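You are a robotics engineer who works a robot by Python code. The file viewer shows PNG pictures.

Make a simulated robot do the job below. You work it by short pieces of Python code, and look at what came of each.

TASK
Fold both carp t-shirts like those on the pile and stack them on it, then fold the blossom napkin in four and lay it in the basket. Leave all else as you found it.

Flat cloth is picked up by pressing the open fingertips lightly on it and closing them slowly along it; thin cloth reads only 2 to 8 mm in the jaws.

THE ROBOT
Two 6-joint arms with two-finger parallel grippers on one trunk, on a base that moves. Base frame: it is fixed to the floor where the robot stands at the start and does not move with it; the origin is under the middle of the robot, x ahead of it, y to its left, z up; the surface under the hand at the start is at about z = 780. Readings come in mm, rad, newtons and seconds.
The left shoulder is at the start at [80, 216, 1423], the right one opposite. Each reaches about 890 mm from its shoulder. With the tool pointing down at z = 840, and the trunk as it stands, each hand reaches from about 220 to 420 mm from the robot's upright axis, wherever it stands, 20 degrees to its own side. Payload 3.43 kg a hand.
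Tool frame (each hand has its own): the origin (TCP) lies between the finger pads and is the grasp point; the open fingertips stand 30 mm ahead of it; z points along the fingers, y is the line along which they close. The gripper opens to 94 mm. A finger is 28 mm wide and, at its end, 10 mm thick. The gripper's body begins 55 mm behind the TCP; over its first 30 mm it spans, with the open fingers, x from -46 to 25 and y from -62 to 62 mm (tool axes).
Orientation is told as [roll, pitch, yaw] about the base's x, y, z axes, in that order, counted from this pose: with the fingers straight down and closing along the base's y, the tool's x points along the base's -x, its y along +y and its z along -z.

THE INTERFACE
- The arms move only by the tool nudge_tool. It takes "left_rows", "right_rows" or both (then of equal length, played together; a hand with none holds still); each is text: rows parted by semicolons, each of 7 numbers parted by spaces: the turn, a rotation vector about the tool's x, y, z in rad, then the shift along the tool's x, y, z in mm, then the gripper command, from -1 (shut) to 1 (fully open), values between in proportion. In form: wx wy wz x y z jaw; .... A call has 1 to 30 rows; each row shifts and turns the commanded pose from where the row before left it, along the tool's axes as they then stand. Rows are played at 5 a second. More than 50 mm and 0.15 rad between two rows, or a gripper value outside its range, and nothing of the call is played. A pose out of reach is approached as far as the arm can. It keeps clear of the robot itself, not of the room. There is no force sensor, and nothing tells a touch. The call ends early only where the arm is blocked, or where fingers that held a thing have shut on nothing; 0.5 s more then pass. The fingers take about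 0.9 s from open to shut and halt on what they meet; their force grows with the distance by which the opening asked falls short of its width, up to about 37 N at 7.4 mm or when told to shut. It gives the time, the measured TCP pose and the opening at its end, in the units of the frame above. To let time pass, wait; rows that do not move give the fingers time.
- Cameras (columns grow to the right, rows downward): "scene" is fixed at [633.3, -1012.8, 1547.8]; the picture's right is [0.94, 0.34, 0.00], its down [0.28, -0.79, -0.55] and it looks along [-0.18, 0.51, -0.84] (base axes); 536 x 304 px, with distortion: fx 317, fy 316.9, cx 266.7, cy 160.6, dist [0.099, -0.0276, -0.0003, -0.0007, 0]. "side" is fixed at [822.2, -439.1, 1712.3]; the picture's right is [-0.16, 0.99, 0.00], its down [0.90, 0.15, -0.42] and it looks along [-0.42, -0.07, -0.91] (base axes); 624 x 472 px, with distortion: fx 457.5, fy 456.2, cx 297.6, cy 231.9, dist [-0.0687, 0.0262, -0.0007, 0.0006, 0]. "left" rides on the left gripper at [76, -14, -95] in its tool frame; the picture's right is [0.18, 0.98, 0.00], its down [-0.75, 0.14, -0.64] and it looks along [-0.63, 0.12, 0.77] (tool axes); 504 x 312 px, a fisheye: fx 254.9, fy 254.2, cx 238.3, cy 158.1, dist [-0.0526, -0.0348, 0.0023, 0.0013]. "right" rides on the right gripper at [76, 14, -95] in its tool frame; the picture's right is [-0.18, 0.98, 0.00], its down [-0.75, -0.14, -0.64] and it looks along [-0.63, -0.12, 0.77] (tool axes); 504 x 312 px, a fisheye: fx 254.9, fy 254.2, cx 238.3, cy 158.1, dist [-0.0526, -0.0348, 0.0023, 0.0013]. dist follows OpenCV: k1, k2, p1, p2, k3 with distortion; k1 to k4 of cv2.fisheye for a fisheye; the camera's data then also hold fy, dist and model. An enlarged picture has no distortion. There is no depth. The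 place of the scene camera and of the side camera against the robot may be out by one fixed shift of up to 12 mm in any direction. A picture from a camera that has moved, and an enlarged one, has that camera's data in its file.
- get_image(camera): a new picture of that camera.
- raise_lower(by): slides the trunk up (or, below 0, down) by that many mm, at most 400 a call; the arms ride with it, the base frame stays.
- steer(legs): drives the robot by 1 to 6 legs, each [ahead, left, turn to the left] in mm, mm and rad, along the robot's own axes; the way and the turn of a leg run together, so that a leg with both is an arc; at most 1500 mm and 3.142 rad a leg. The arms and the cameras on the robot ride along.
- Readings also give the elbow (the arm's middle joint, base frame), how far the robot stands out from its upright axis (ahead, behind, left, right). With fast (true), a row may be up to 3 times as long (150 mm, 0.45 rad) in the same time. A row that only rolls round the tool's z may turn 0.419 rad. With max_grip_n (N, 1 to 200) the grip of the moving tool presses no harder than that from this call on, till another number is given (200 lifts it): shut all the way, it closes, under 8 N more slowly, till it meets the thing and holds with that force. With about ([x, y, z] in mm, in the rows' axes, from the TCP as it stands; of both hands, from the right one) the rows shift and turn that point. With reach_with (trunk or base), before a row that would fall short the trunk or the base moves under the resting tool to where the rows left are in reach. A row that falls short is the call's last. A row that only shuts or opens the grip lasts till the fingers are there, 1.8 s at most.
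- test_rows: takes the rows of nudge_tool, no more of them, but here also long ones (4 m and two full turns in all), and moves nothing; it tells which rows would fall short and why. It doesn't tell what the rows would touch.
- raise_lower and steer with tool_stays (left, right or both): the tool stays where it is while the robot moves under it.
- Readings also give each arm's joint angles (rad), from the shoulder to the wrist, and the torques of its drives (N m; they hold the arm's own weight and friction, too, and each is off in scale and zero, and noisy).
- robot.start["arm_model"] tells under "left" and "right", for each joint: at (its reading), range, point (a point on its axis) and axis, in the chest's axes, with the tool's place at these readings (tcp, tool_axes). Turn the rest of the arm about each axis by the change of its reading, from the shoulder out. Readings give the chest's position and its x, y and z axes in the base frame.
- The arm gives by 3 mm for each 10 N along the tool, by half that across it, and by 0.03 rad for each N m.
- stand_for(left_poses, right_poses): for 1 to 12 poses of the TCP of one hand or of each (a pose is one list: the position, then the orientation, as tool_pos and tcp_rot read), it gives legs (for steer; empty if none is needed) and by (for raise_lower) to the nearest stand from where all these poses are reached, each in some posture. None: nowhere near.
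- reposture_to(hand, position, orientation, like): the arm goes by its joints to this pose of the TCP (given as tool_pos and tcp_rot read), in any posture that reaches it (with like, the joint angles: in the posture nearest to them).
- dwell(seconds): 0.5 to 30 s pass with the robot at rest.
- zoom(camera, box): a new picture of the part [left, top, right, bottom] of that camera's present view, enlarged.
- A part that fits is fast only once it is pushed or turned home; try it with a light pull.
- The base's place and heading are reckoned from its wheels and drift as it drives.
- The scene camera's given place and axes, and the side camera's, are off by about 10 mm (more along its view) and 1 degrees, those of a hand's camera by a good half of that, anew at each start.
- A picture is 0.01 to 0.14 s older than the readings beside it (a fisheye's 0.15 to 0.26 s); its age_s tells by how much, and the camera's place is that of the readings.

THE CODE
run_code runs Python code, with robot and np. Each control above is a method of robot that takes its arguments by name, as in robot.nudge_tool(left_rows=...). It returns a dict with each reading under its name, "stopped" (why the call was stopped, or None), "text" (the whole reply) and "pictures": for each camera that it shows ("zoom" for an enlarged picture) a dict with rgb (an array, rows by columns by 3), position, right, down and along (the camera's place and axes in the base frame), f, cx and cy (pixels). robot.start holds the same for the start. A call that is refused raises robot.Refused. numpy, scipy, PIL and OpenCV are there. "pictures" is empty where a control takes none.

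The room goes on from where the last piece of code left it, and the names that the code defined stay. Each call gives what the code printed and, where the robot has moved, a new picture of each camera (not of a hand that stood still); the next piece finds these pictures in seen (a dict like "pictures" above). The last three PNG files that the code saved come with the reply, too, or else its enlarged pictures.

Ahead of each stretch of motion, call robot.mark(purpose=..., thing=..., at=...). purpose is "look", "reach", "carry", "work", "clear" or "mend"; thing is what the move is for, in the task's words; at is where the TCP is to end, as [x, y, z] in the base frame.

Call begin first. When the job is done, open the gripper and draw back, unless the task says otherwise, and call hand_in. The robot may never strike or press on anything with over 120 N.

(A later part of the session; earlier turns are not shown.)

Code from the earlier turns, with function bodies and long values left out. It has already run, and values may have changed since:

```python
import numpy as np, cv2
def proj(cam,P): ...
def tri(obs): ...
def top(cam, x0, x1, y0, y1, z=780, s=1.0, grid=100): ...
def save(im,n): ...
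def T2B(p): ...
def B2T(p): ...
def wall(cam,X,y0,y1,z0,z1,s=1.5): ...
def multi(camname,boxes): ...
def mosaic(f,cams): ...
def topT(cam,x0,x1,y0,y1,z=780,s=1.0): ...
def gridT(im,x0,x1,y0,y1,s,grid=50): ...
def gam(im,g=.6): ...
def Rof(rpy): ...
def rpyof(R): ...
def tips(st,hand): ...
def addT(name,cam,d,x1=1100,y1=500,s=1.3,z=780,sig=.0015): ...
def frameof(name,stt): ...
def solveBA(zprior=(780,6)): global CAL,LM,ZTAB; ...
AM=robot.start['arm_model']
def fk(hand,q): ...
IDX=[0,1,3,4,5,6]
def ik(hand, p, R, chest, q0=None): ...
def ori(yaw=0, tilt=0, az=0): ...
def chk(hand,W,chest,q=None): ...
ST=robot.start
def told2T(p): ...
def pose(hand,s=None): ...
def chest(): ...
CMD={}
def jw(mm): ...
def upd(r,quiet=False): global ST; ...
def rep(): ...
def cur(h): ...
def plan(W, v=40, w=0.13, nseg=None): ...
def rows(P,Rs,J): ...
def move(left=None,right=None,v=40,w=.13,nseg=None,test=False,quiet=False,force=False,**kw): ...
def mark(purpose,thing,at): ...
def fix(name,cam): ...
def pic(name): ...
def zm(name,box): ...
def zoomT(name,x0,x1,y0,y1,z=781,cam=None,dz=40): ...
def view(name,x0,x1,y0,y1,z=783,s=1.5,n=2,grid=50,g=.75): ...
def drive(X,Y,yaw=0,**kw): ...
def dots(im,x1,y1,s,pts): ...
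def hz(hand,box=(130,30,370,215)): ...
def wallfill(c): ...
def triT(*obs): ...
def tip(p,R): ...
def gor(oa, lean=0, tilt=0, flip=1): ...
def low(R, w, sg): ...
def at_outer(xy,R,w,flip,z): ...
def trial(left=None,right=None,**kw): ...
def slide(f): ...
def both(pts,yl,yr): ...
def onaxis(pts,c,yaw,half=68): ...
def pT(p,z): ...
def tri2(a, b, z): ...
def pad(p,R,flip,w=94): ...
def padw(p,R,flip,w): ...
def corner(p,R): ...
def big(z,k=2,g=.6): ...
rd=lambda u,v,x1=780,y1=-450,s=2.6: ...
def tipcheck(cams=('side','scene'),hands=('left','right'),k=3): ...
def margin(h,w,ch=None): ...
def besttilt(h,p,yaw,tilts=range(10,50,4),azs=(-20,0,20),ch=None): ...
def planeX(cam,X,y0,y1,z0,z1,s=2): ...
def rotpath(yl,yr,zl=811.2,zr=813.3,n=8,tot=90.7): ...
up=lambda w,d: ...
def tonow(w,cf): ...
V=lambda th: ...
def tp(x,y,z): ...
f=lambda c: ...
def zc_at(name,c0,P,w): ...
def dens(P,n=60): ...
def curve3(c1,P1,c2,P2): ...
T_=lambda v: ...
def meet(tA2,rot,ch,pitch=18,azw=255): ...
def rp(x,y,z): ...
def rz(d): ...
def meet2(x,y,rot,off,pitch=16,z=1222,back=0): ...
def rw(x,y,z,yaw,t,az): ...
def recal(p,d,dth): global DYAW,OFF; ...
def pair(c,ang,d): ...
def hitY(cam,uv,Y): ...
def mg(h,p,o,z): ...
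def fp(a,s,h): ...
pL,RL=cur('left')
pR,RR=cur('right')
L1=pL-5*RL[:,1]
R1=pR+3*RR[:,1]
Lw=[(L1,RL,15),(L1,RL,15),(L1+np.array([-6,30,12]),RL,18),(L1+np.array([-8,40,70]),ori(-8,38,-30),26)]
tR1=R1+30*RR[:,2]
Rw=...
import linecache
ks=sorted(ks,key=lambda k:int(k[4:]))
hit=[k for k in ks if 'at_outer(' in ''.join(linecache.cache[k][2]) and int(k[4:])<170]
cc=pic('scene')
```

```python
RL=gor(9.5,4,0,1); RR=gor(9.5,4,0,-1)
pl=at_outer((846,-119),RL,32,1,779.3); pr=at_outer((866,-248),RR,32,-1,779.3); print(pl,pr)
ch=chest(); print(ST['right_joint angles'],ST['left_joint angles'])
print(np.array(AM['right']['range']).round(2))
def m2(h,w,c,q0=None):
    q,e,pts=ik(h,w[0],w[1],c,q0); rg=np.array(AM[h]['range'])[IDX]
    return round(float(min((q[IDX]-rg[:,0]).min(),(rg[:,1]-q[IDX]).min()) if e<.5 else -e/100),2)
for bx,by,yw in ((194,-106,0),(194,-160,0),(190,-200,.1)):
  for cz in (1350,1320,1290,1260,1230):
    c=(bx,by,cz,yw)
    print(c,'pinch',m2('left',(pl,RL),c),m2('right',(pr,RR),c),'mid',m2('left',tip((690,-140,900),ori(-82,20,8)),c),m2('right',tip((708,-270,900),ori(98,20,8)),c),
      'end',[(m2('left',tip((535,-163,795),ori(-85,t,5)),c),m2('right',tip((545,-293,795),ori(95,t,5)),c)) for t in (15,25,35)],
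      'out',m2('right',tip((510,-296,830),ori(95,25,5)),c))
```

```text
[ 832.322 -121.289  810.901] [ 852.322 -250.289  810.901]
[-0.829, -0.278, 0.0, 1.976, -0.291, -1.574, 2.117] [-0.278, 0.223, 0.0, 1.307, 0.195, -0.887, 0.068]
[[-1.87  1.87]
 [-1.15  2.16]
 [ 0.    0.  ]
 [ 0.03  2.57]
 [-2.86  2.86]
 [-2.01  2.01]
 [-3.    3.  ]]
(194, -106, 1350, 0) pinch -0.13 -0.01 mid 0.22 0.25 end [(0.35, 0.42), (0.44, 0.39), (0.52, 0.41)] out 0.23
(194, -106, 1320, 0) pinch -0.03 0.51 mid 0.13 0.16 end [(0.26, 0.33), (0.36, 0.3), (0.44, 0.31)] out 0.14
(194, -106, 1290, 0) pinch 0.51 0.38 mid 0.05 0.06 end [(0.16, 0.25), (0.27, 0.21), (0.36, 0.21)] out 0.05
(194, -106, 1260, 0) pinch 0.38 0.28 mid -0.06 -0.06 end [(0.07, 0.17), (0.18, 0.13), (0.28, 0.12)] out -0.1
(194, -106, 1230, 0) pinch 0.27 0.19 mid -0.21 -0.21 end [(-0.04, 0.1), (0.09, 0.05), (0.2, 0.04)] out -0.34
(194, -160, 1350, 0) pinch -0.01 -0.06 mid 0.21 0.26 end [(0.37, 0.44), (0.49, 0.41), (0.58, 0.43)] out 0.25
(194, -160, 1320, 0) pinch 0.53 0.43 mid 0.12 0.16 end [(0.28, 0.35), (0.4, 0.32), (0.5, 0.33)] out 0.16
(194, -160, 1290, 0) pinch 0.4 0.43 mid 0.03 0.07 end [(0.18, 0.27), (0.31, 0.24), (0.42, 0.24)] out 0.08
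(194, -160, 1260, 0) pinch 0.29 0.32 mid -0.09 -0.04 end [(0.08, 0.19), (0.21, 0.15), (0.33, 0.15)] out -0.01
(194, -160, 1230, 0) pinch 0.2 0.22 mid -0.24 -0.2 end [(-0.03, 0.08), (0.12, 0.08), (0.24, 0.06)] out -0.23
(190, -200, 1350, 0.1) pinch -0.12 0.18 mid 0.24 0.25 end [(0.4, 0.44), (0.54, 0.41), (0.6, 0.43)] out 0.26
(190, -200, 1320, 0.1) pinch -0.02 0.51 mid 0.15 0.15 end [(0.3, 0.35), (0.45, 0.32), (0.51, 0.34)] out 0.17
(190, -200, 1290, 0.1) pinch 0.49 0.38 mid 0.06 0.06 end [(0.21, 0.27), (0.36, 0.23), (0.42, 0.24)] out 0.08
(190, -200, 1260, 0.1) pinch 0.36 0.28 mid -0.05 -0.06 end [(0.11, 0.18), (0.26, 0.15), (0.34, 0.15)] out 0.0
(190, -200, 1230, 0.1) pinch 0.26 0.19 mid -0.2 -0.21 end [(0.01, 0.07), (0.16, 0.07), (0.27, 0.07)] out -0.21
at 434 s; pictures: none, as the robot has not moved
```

```python
mark('reach','blossom napkin',(842,-186,811))
dz=152
Lw=[((818,-95,950),ori(-45,16,-15),30),(pl+[0,0,dz+28],RL,32)]
Rw=[((680,-235,955),ori(12,8,0),30),(pr+[0,0,dz+28],RR,32)]
move(left=Lw,right=Rw,v=40,w=.145)
r=robot.raise_lower(by=-dz);CMD.clear();upd(r)
save(tipcheck(),'a.png')
save(np.hstack([hz('left',(100,10,400,240)),hz('right',(100,10,400,240))]),'c.png')
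```

```text
22 rows
t 439.2 stopped None chest [ 194.313 -106.664 1450.6      0.002]
  left [ 831.8 -121.9  990.7] z [-0.07 -0.02 -1.  ] y [ 0.98  0.17 -0.07] w 31.9 tq [0.48, 16.54, 0.89, 8.9, 0.05, 0.01, 0.02] cmd-meas [0.5 0.6 0.2]
  right [ 852.2 -251.4  991.8] z [-0.07 -0.01 -1.  ] y [-0.98 -0.16  0.07] w 31.9 tq [-0.6, 17.1, -0.6, 9.01, -0.15, 0.01, 0.0] cmd-meas [ 0.1  1.1 -0.9]
t 441.6 stopped None chest [ 193.775 -106.649 1298.5      0.002]
  left [ 831.9 -122.3  839.6] z [-0.07 -0.02 -1.  ] y [ 0.98  0.17 -0.07] w 31.9 tq [0.61, 16.93, 1.1, 8.42, 0.02, 0.12, -0.03] 
  right [ 852.4 -251.2  840.1] z [-0.07 -0.01 -1.  ] y [-0.98 -0.16  0.07] w 31.9 tq [-0.28, 17.41, -0.47, 8.67, -0.13, 0.15, -0.02]
at 442 s; pictures: scene, right, left, side, a.png, c.png
```

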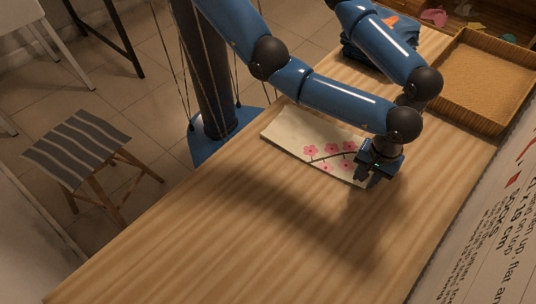

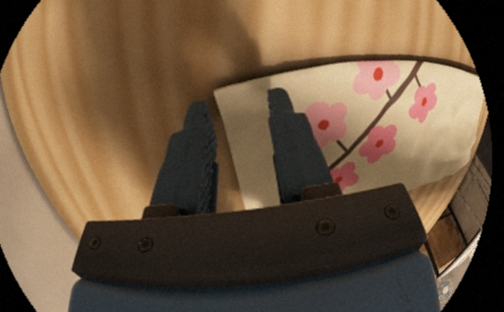

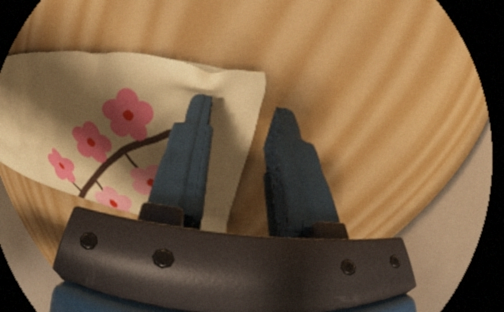

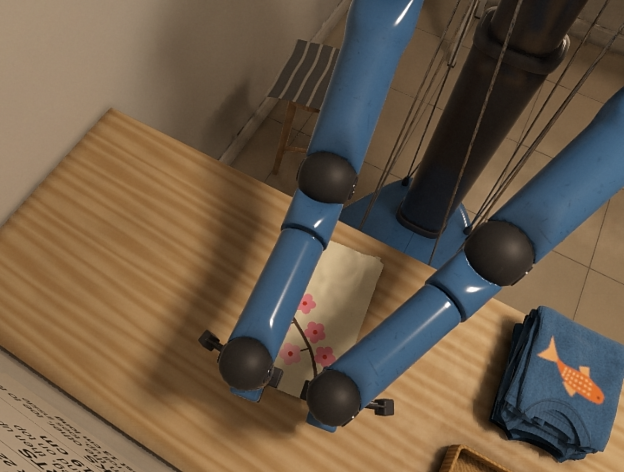

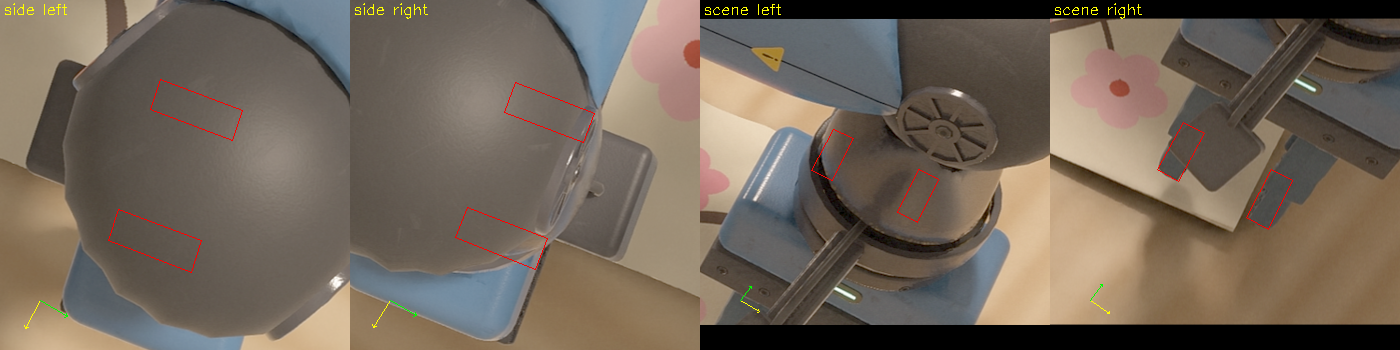

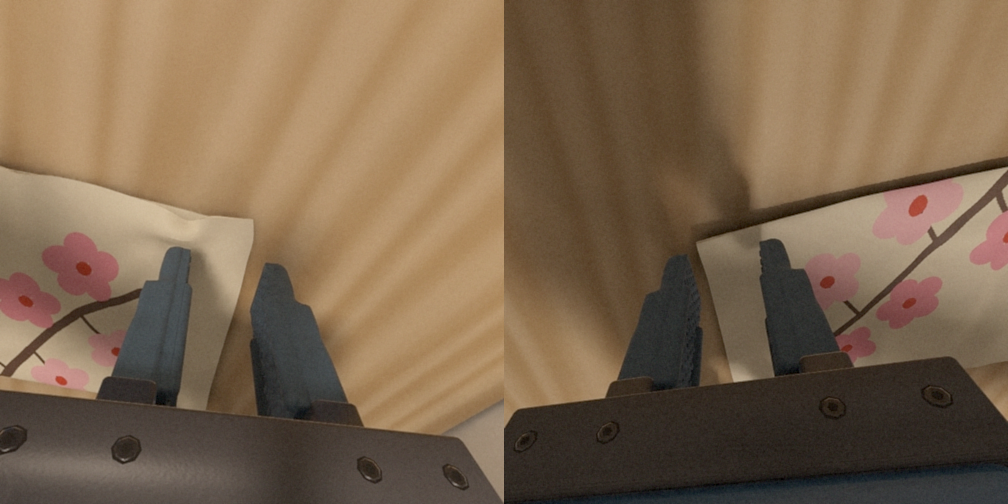

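```python
def foot(h,p,R,w,box=(130,30,370,215)):
    z=zm(h,box); im=gam(z['rgb'],.7).copy()
    for sg in(-1,1):
        t=T2B(np.array([p+R@np.array([x,sg*y,30]) for x,y in ((-14,w/2),(14,w/2),(14,w/2+10),(-14,w/2+10))]))
        cv2.polylines(im,[proj(z,t).round().astype(np.int32)],True,(255,0,0),1)
    return im
save(np.hstack([foot('left',pl,RL,32),foot('right',pr,RR,32)]),'a.png')
cL=np.array([678,-141,781.]); cR=np.array([693,-270,781.]); uL=np.array([np.cos(np.radians(8)),np.sin(np.radians(8)),0]); uR=np.array([np.cos(np.radians(7.8)),np.sin(np.radians(7.8)),0])
def arc(pts):
    return dict(left=[tip(cL+s*k*uL+[0,0,h],ori(-90+y,t,y))+(0,) for s,h,t,y in pts for k in [1]],right=[tip(cR+s*k*uR+[0,0,h],ori(90+y,t,y))+(0,) for s,h,t,y in pts for k in [1.045]])
A=arc([(122,45,2,9.5),(72,98,8,9),(0,116,18,8),(-68,92,26,7),(-116,46,32,6),(-140,14,34,5)])
trial(left=[(pl,RL)]+[a[:2] for a in A['left']],right=[(pr,RR)]+[a[:2] for a in A['right']])
print([(margin('left',a)[0].round(2),margin('right',b)[0].round(2)) for a,b in zip(A['left'],A['right'])])
```

```text
left hand would fall short: row 7 (row 7: the arm would meet the robot's body; short by 35.0 mm and 0.035 rad; no clear posture reaches the last pose from here; it does with the base -100.0 mm ahead and 0.0 to the left; it does with the tool turned by [0.07, 0.244, 0.0] rad about the base axes; with reach_with the robot looks for a place from which the rows are in reach)
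[(np.float64(0.26), np.float64(0.2)), (np.float64(0.07), np.float64(0.03)), (np.float64(0.04), np.float64(0.05)), (np.float64(0.15), np.float64(0.2)), (np.float64(0.3), np.float64(0.19)), (np.float64(0.39), np.float64(0.24))]
at 442 s; pictures: scene, side, a.png
```

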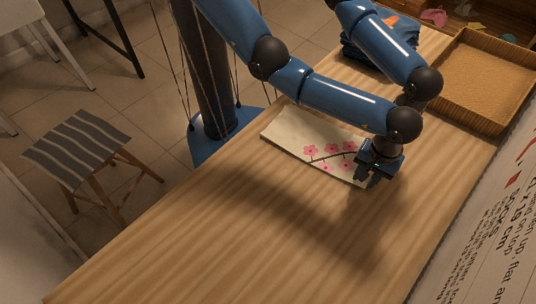

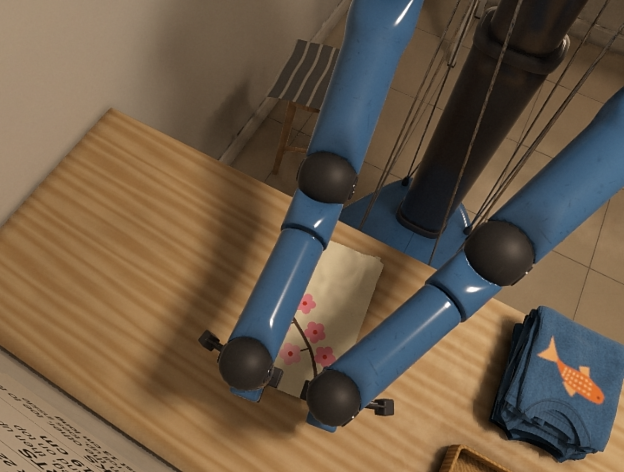

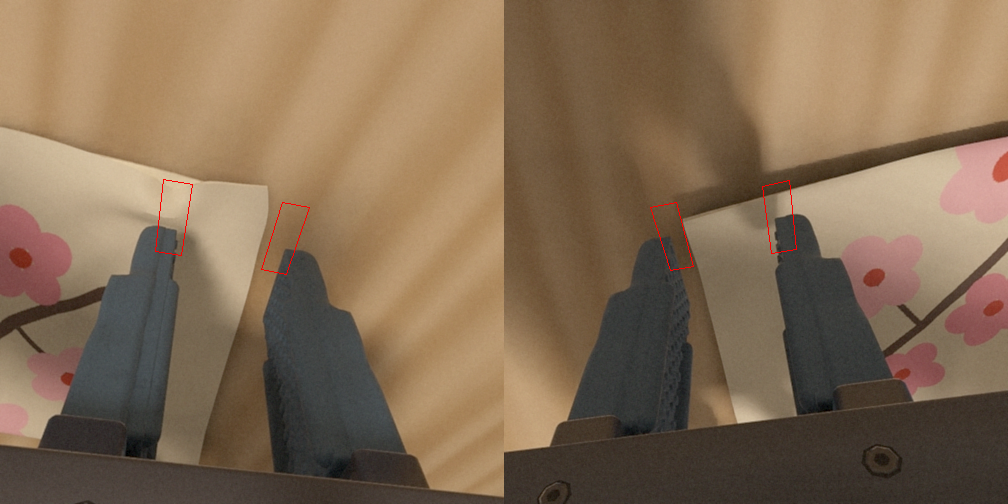

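```python
pl=at_outer((846,-119),RL,32,1,779.3); pr=at_outer((867.5,-246.5),RR,33,-1,779.3)
cR=np.array([693,-268.5,781.])
for te,to in ((28,18),(25,16),(23,14),(21,12),(18,10)):
    A=arc([(122,45,2,9.5),(72,96,9,9),(0,114,19,8),(-68,92,te,7),(-116,46,te,6),(-140,14,te,5),(-178,20,to,5),(-180,70,to-4,5)])
    print(te,to); trial(left=[(pl,RL)]+[a[:2] for a in A['left']],right=[(pr,RR)]+[a[:2] for a in A['right']])
```

```text
28 18
left hand would fall short: row 7, 8, 9 (row 7: the arm would meet the robot's body; short by 7.0 mm and 0.0 rad; the last pose is in reach with the trunk moved by 50.0 mm; with reach_with the robot looks for a place from which the rows are in reach)
25 16
left hand would fall short: row 9 (row 9: joint 5 at its end (1 is at the shoulder); short by 8.0 mm and 0.017 rad; the last pose is in reach with the trunk moved by 50.0 mm; with reach_with the robot looks for a place from which the rows are in reach)
23 14
left hand would fall short: row 9 (row 9: joint 5 at its end (1 is at the shoulder); short by 13.0 mm and 0.017 rad; the last pose is in reach with the trunk moved by 50.0 mm; with reach_with the robot looks for a place from which the rows are in reach)
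21 12
left hand would fall short: row 9 (row 9: joint 5 at its end (1 is at the shoulder); short by 18.0 mm and 0.017 rad; the last pose is in reach with the trunk moved by 50.0 mm; with reach_with the robot looks for a place from which the rows are in reach)
18 10
left hand would fall short: row 9 (row 9: joint 5 at its end (1 is at the shoulder); short by 22.0 mm and 0.035 rad; the last pose is in reach with the trunk moved by 50.0 mm; with reach_with the robot looks for a place from which the rows are in reach)
right hand would fall short: row 9 (row 9: joint 5 at its end (1 is at the shoulder); short by 3.0 mm and 0.0 rad; the last pose is in reach with the trunk moved by 50.0 mm; with reach_with the robot looks for a place from which the rows are in reach)
at 442 s; pictures: scene, side
```

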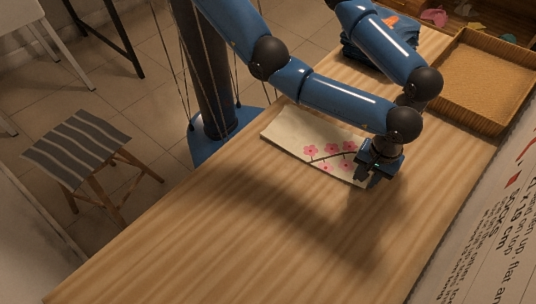

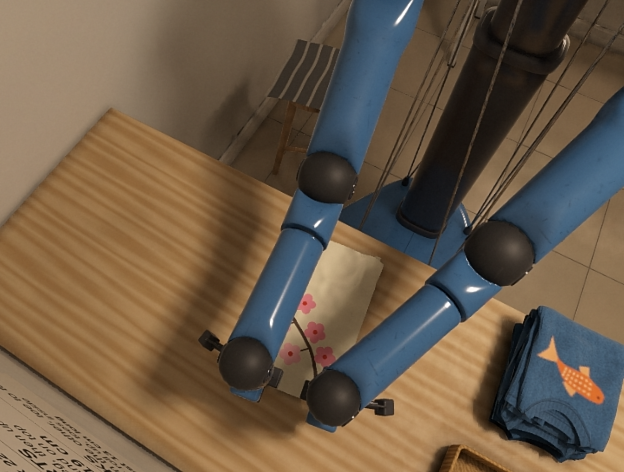

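```python
mark('reach','blossom napkin',(pl+pr)/2)
move(left=[(pl,RL,32)],right=[(pr,RR,33)],v=12,quiet=True)
mark('work','blossom napkin',(530,-226,822))
u9=np.array([np.cos(np.radians(9.5)),np.sin(np.radians(9.5)),0])
move(left=[(pl-14.5*u9+[0,0,.6],RL,0)]*2,right=[(pr-15*u9+[0,0,.6],RR,0)]*2,nseg=[6,1])
A=arc([(124,42,2,9.5)])
move(**A,v=16)
save(np.hstack([hz('left',(100,10,400,240)),hz('right',(100,10,400,240))]),'c.png')
z1=zc_at('scene',cc,(790,-220,800),130); save(big(z1,2.2,.7),'a.png')
```

```text
7 rows
t 449.2 stopped None chest [ 193.483 -106.436 1298.5      0.002]
  left [ 819.3 -123.8  813.6] z [-0.06 -0.01 -1.  ] y [ 0.99  0.16 -0.06] w 7.1 tq [1.14, 13.83, 1.17, 6.62, -0.18, -0.22, -0.02] cmd-meas [-1.3  0.1 -2.1]
  right [ 837.8 -250.6  812.5] z [-0.07 -0.01 -1.  ] y [-0.98 -0.17  0.07] w 10.2 tq [0.9, 14.87, -0.55, 7.28, -0.42, -0.23, -0.04] cmd-meas [ 0.8 -0.7 -1. ]
3 rows
t 450.4 stopped None chest [ 194.441 -106.723 1298.5      0.002]
  left [ 800.1 -123.6  852. ] z [ 0.03  0.01 -1.  ] y [0.99 0.16 0.03] w 2.5 tq [0.96, 15.02, 1.04, 8.65, -0.01, 0.13, -0.04] cmd-meas [-0.3 -0.4  1. ]
  right [ 819.9 -251.1  852.4] z [ 0.04  0.   -1.  ] y [-0.99 -0.17 -0.04] w 8.7 tq [-0.2, 15.54, -0.6, 8.75, -0.08, 0.26, -0.08] cmd-meas [0.5 0.  0.6]
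at 450 s; pictures: scene, right, left, side, c.png, a.png
```

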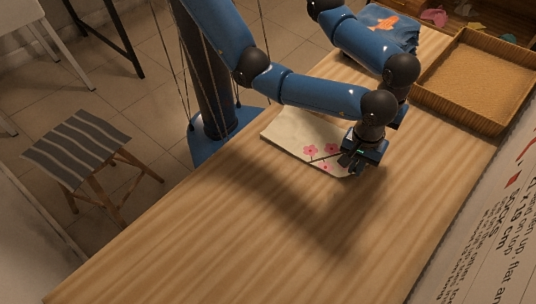

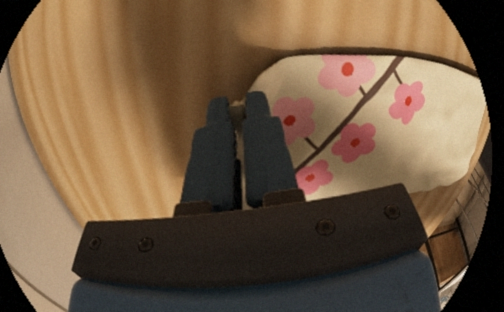

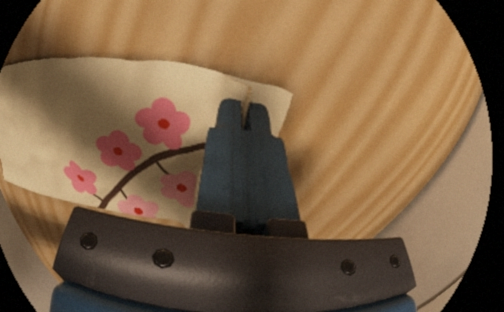

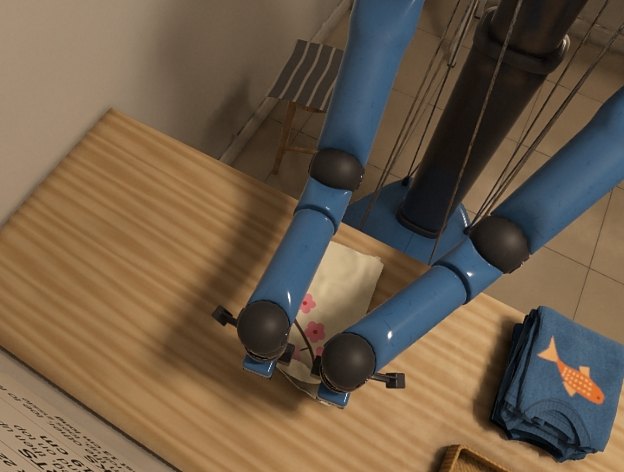

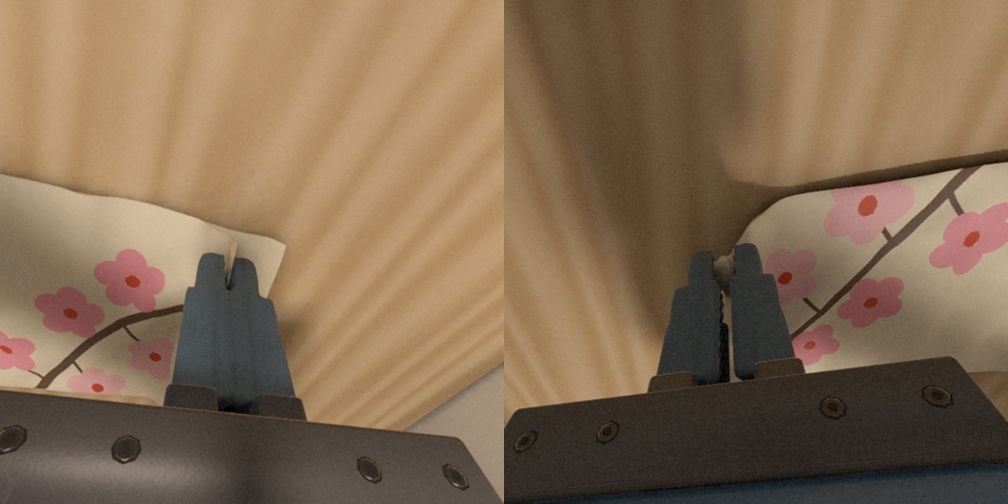

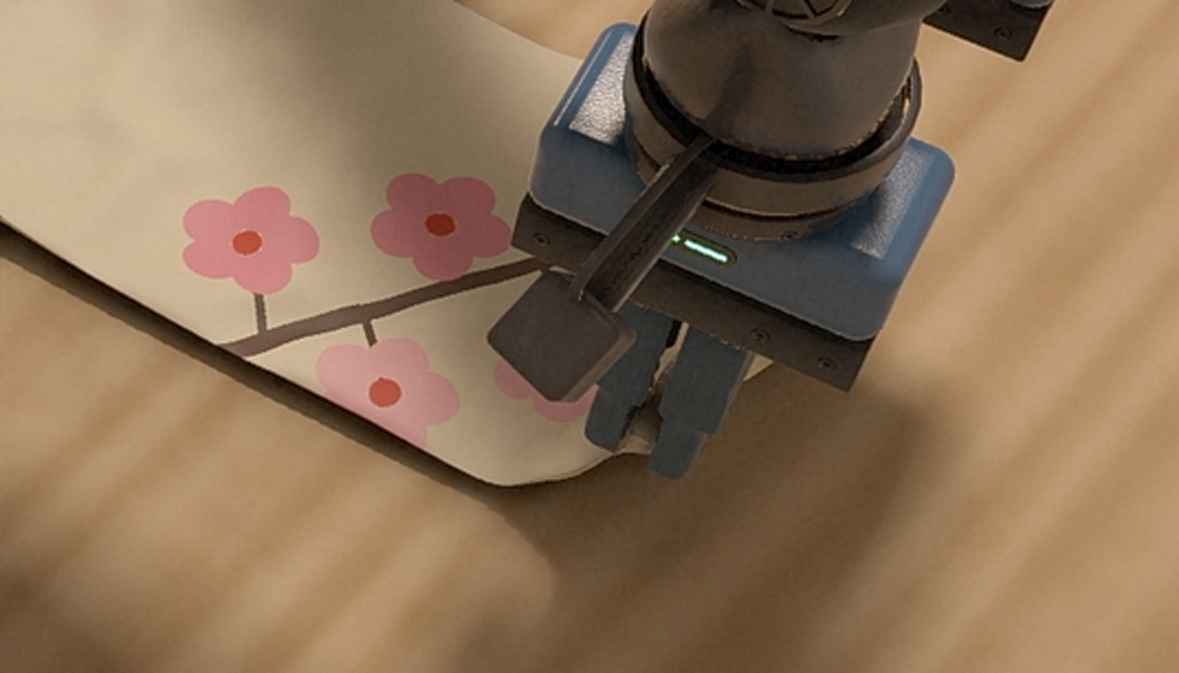

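```python
save(view('left',760,900,-200,-60,z=782,s=6,n=2,grid=10),'a.png')
save(view('side',450,950,-400,0,s=2.2,n=2),'b.png')
save(np.hstack([big(zm('left',(190,50,320,150)),1.5),big(zm('right',(190,50,320,150)),1.5)]),'c.png')
for ln in (6,8,10,12,14):
    R=gor(9.5,ln,0,1); print(ln,[margin('left',(at_outer((x,-119),R,w,1,779.3),R))[0].round(2) for x,w in((846,32),(835,20),(824,10))])
```

```text
6 [np.float64(-0.01), np.float64(0.39), np.float64(0.49)]
8 [np.float64(-0.05), np.float64(-0.02), np.float64(0.35)]
10 [np.float64(-0.1), np.float64(-0.07), np.float64(-0.03)]
12 [np.float64(-0.15), np.float64(-0.12), np.float64(-0.08)]
14 [np.float64(-0.19), np.float64(-0.16), np.float64(-0.13)]
at 450 s; pictures: a.png, b.png, c.png
```

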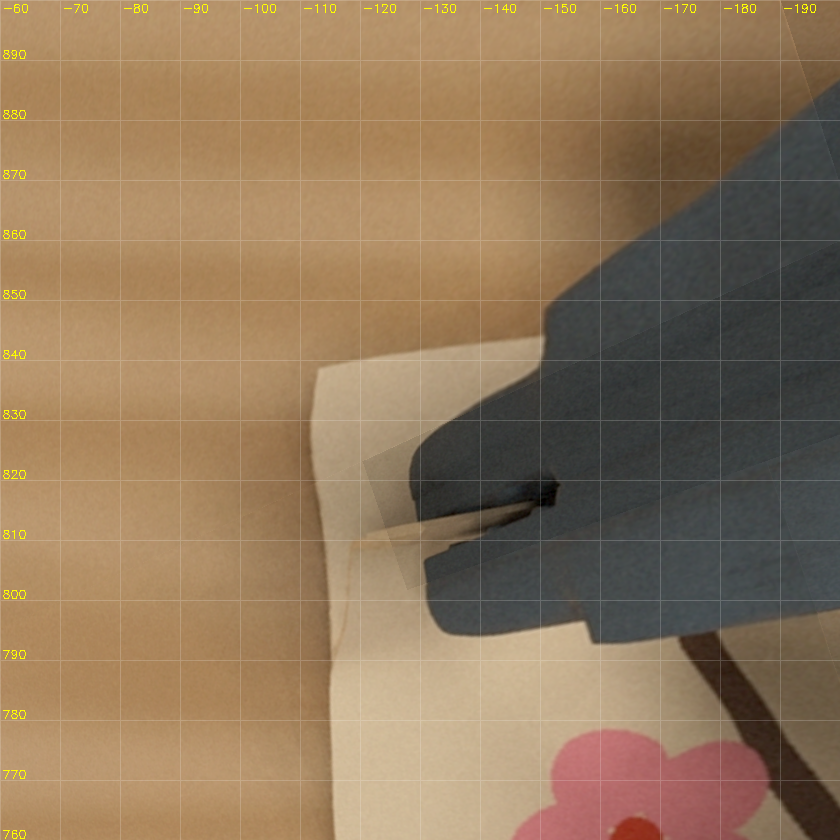

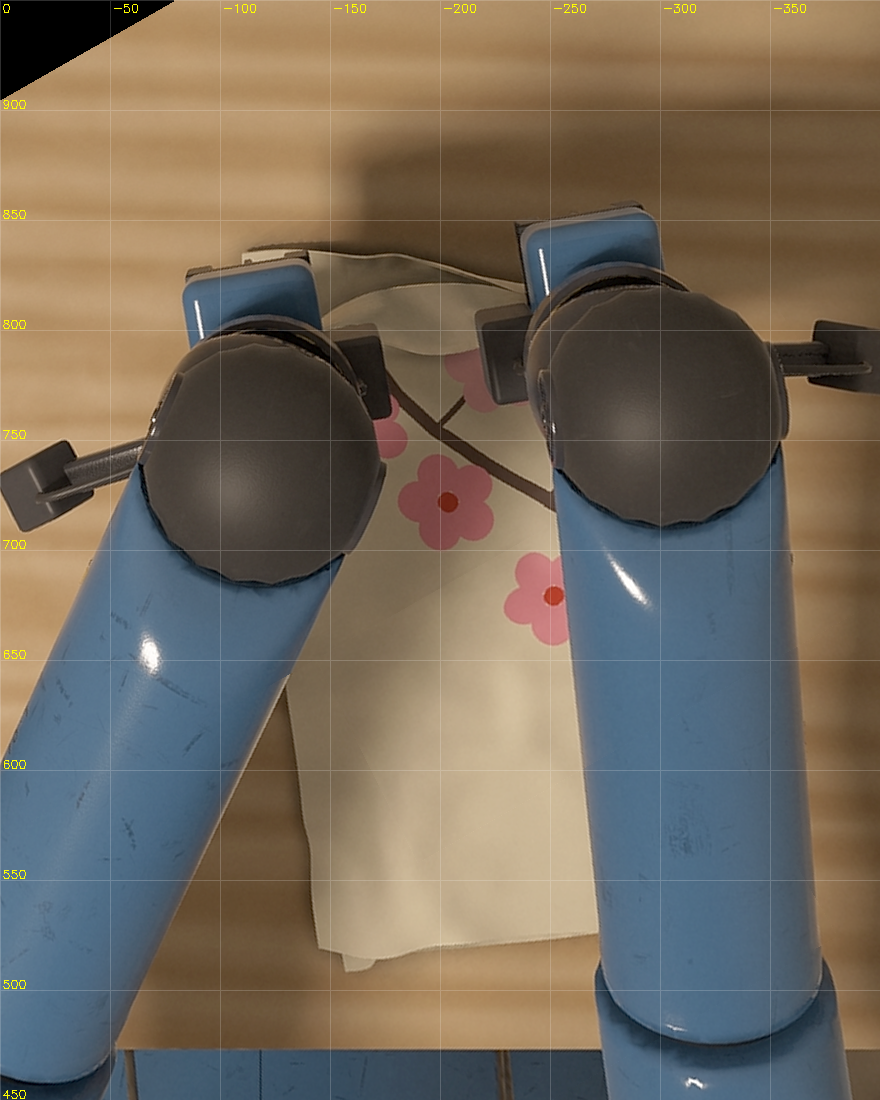

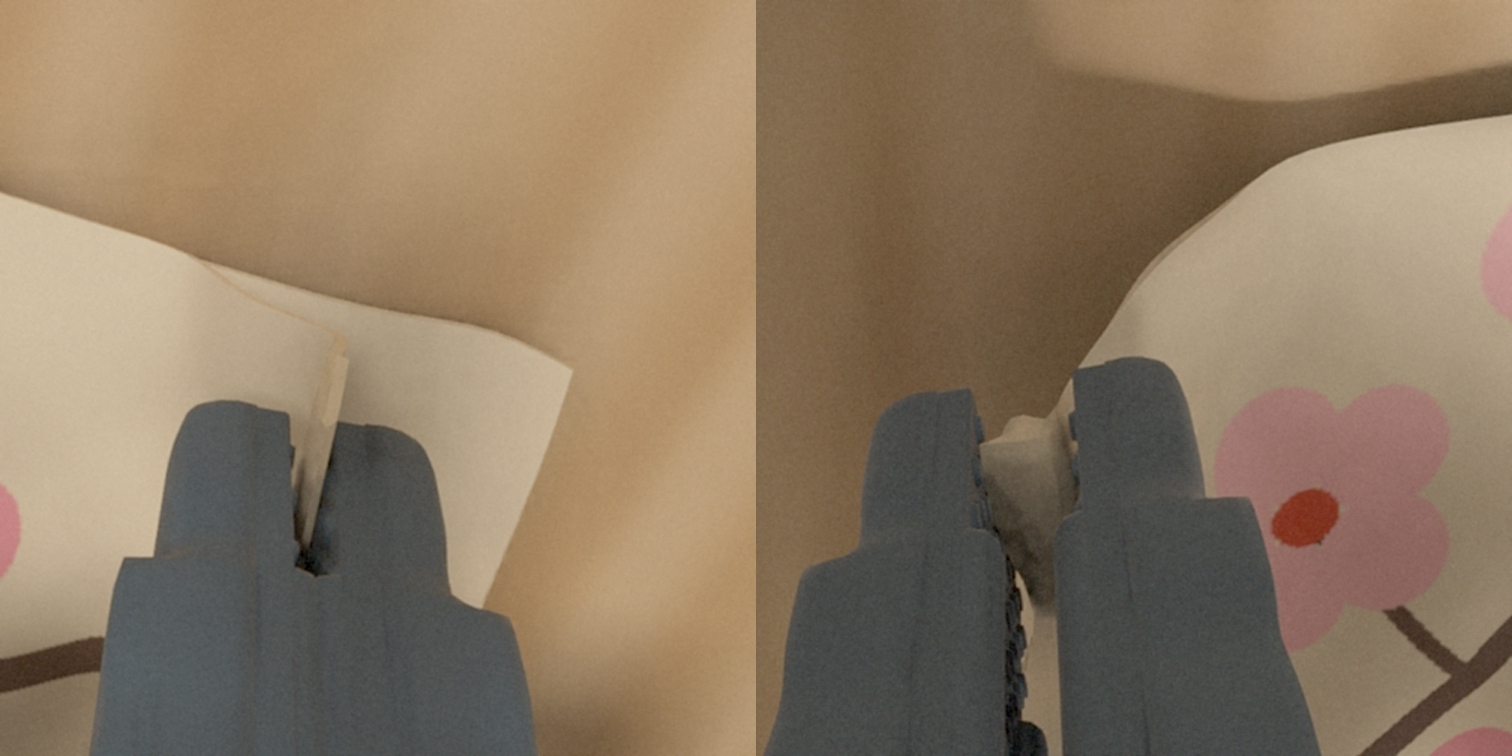

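```python
for ln in (6,7,8):
    RL2=gor(5,ln,0,1); pl2=at_outer((842,-123),RL2,30,1,779.2); print(ln,pl2.round(1))
    trial(left=[(pl2+[0,0,14],RL2),(pl2,RL2)])
```

```text
6 [ 830.3 -124.   811.4]
every row is in reach
7 [ 830.8 -124.   811.8]
left hand would fall short: row 2 (row 2: the arm is stretched; short by 7.0 mm and 0.0 rad; the last pose is in reach with the trunk moved by -50.0 mm; with reach_with the robot looks for a place from which the rows are in reach)
8 [ 831.4 -123.9  812.1]
left hand would fall short: row 2 (row 2: the arm is stretched; short by 14.0 mm and 0.0 rad; the last pose is in reach with the trunk moved by -50.0 mm; with reach_with the robot looks for a place from which the rows are in reach)
at 450 s; pictures: scene, side
```

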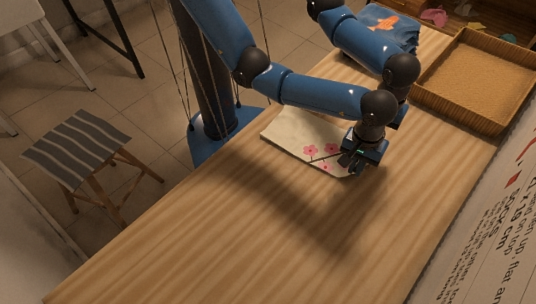

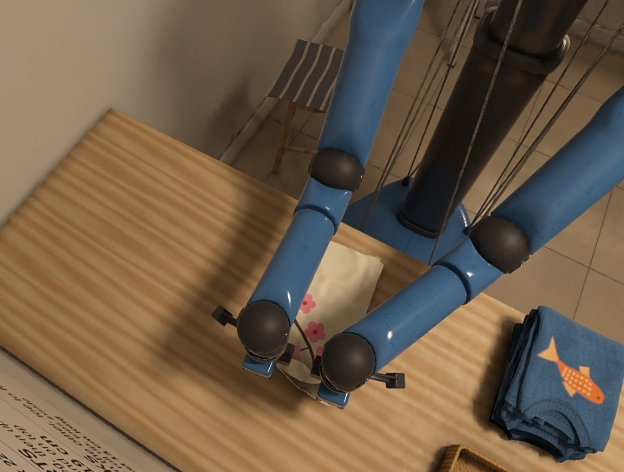

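```python
RL2=gor(6,5.8,0,1); pl2=at_outer((842.5,-123),RL2,33,1,779.3)
mark('mend','blossom napkin',pl2)
move(left=[(pl2+[-14,-1,15],RL2,0),(pl2+[0.5,0,12],RL2,33),(pl2+[0.5,0,7],RL2,33)],nseg=[2,3,2])
save(np.hstack([big(zm('left',(170,40,330,160)),1.6),cv2.resize(foot('left',pl2,RL2,33,(170,40,330,160)),None,fx=1.6,fy=1.6)]),'c.png')
```

```text
7 rows
t 452.2 stopped None chest [ 194.348 -106.757 1298.5      0.002]
  left [ 829.5 -124.5  817.8] z [-0.1  -0.01 -0.99] y [ 0.99  0.1  -0.1 ] w 33.5 tq [0.36, 16.51, 0.96, 8.58, 0.01, 0.0, 0.03] cmd-meas [0.2 0.1 0.8]
  right [ 820.  -251.1  852.3] z [ 0.04  0.   -1.  ] y [-0.98 -0.17 -0.04] w 8.7 tq [-0.28, 15.31, -0.65, 8.85, -0.11, 0.19, -0.09] cmd-meas [0.4 0.  0.7]
at 452 s; pictures: scene, left, side, c.png
```

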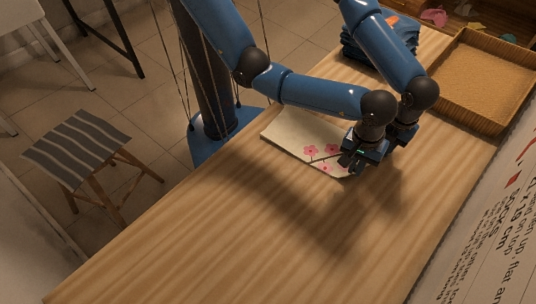

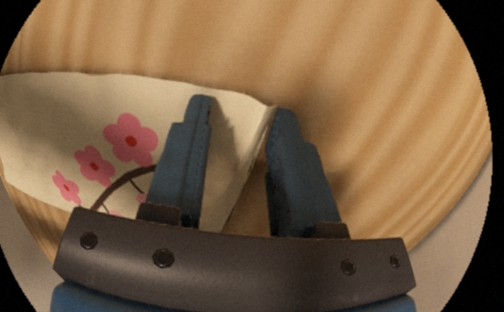

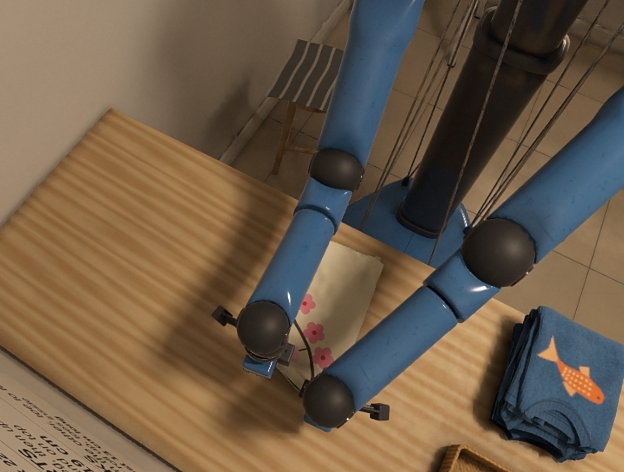

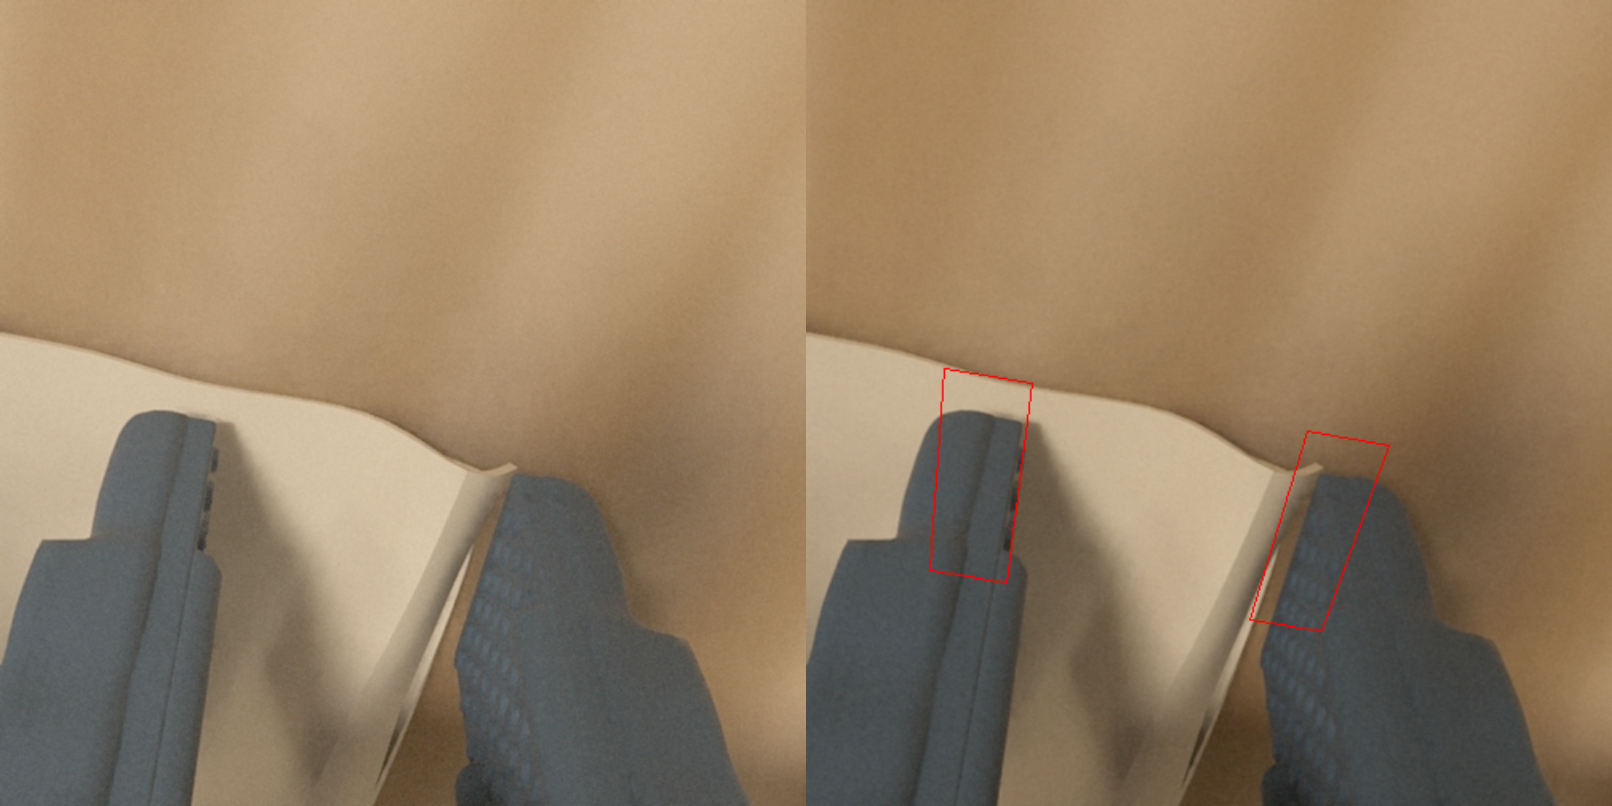

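```python
pl3=pl2+[0.3,0,0.1]
move(left=[(pl3+[0,0,4],RL2,37),(pl3,RL2,37)],nseg=[1,2])
save(big(zm('left',(190,60,310,160)),2),'c.png')
p,R=pose('left'); print(p[2]+low(R,ST['left_gripper_width'],1)[0])
```

```text
3 rows
t 453.0 stopped None chest [ 193.143 -106.668 1298.6      0.002]
  left [ 829.8 -124.5  814.1] z [-0.1  -0.01 -1.  ] y [ 0.99  0.1  -0.1 ] w 37.2 tq [1.57, 14.23, 1.01, 6.77, -0.14, 0.25, -0.08] cmd-meas [-0.3  0.1 -2.4]
  right [ 819.2 -251.1  853. ] z [ 0.04  0.   -1.  ] y [-0.98 -0.17 -0.04] w 8.7 tq [-0.24, 15.27, -0.6, 8.67, -0.12, 0.22, -0.05] cmd-meas [ 1.1 -0.  -0. ]
781.6133802915318
at 453 s; pictures: scene, left, side, c.png
```

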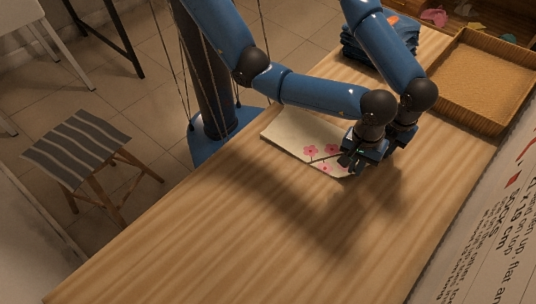

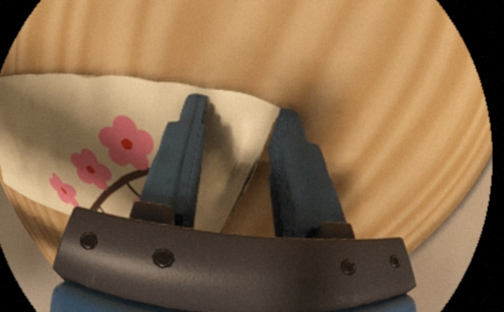

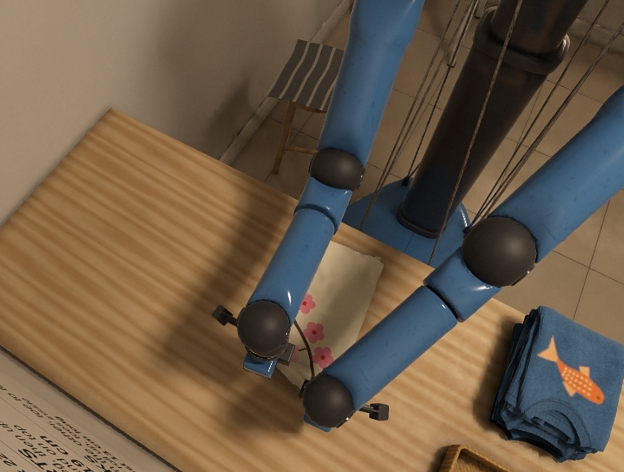

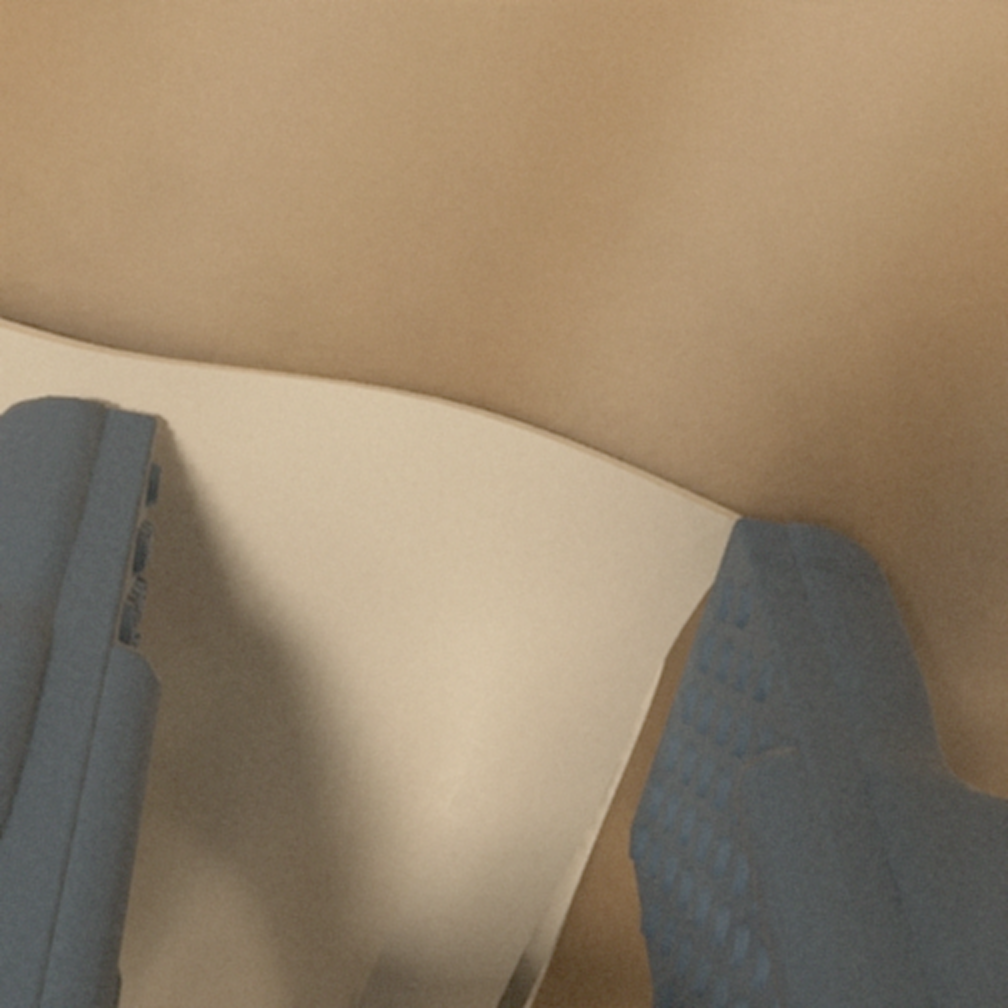

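```python
RL2=gor(4,5.0,0,1); pl3=at_outer((848.5,-124),RL2,40,1,779.2); print(pl3)
move(left=[(pl3+[-2.5,0,7],RL2,40),(pl3+[0,0,6],RL2,40),(pl3,RL2,40)],nseg=[1,1,2])
save(big(zm('left',(190,60,310,160)),2),'c.png')
p,R=pose('left'); print(p[2]+low(R,ST['left_gripper_width'],1)[0])
```

```text
[ 831.233 -125.207  811.526]
4 rows
t 454.3 stopped None chest [ 193.108 -106.574 1298.5      0.002]
  left [ 831.2 -125.   813.7] z [-0.08 -0.   -1.  ] y [ 0.99  0.06 -0.08] w 40.0 tq [0.56, 14.91, 1.01, 6.73, -0.02, 0.08, 0.0] cmd-meas [-0.  -0.3 -2.2]
  right [ 819.2 -251.   853. ] z [ 0.04  0.   -1.  ] y [-0.98 -0.17 -0.04] w 8.7 tq [-0.25, 14.87, -0.64, 8.78, -0.08, 0.16, -0.04] cmd-meas [ 1.2 -0.1 -0. ]
781.4286072626113
at 454 s; pictures: scene, side, c.png
```

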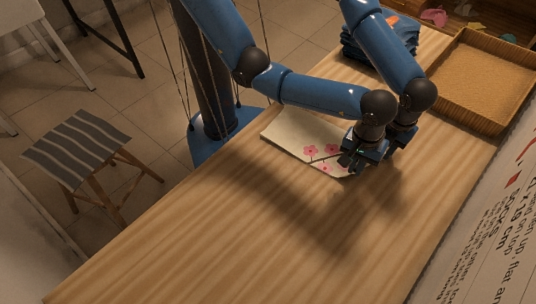

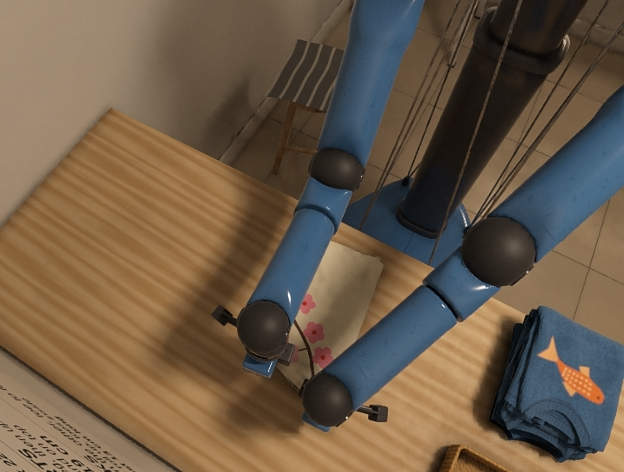

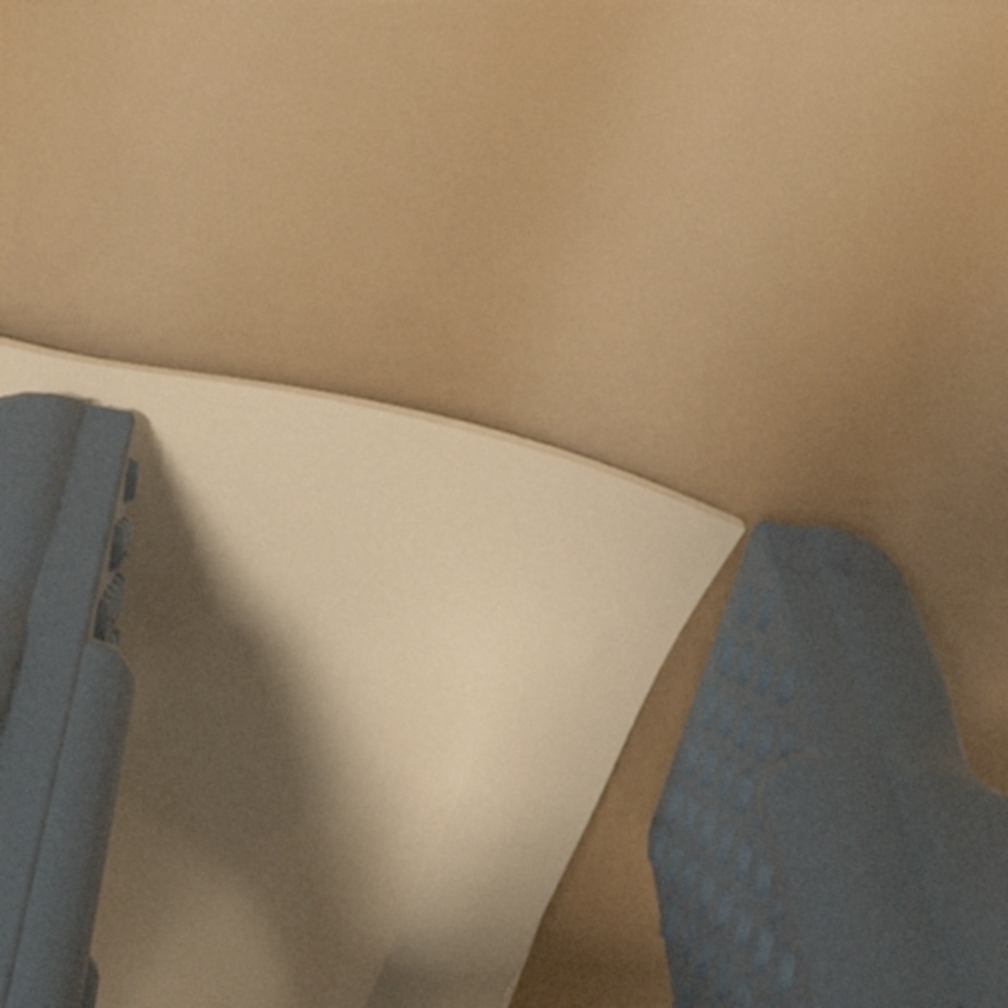

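```python
ws=[]
for w,ln,zl in ((28,6.7,779.2),(16,8.0,779.4),(6,8.0,780.4)):
    R=gor(4,ln,0,1); ws.append((at_outer((808.6+w,-126.5+w*.07),R,w,1,zl),R,w if w>6 else 0))
ws.append(ws[-1])
move(left=ws,nseg=[3,3,3,2])
A=arc([(120,42,2,8)])
move(left=A['left'],v=16)
save(np.hstack([big(zm('left',(170,40,330,160)),1.5),big(zm('right',(170,40,330,160)),1.5)]),'c.png')
save(view('side',450,950,-400,0,s=2.2,n=2),'b.png')
```

```text
11 rows
t 457.3 stopped None chest [ 193.869 -106.614 1298.5      0.002]
  left [ 815.9 -125.9  812.7] z [-0.14 -0.01 -0.99] y [ 0.99  0.06 -0.14] w 3.7 tq [0.38, 15.08, 0.77, 7.03, 0.11, -0.05, -0.04] cmd-meas [-0.1 -0.1 -1.1]
  right [ 819.6 -251.   852.6] z [ 0.04  0.   -1.  ] y [-0.98 -0.17 -0.04] w 8.7 tq [-0.49, 15.31, -0.72, 8.93, -0.11, 0.16, -0.02] cmd-meas [ 0.7 -0.1  0.4]
3 rows
t 458.4 stopped None chest [ 193.962 -106.58  1298.5      0.002]
  left [ 795.6 -124.   851.9] z [ 0.03  0.01 -1.  ] y [0.99 0.13 0.03] w 3.7 tq [0.95, 15.38, 0.92, 8.84, -0.06, 0.06, -0.02] cmd-meas [ 0.2 -0.4  1.1]
  right [ 819.8 -251.1  852.6] z [ 0.04  0.   -1.  ] y [-0.98 -0.17 -0.04] w 8.7 tq [-0.46, 14.91, -0.39, 9.13, -0.15, 0.22, -0.03] cmd-meas [ 0.6 -0.   0.4]
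at 458 s; pictures: scene, left, side, c.png, b.png
```

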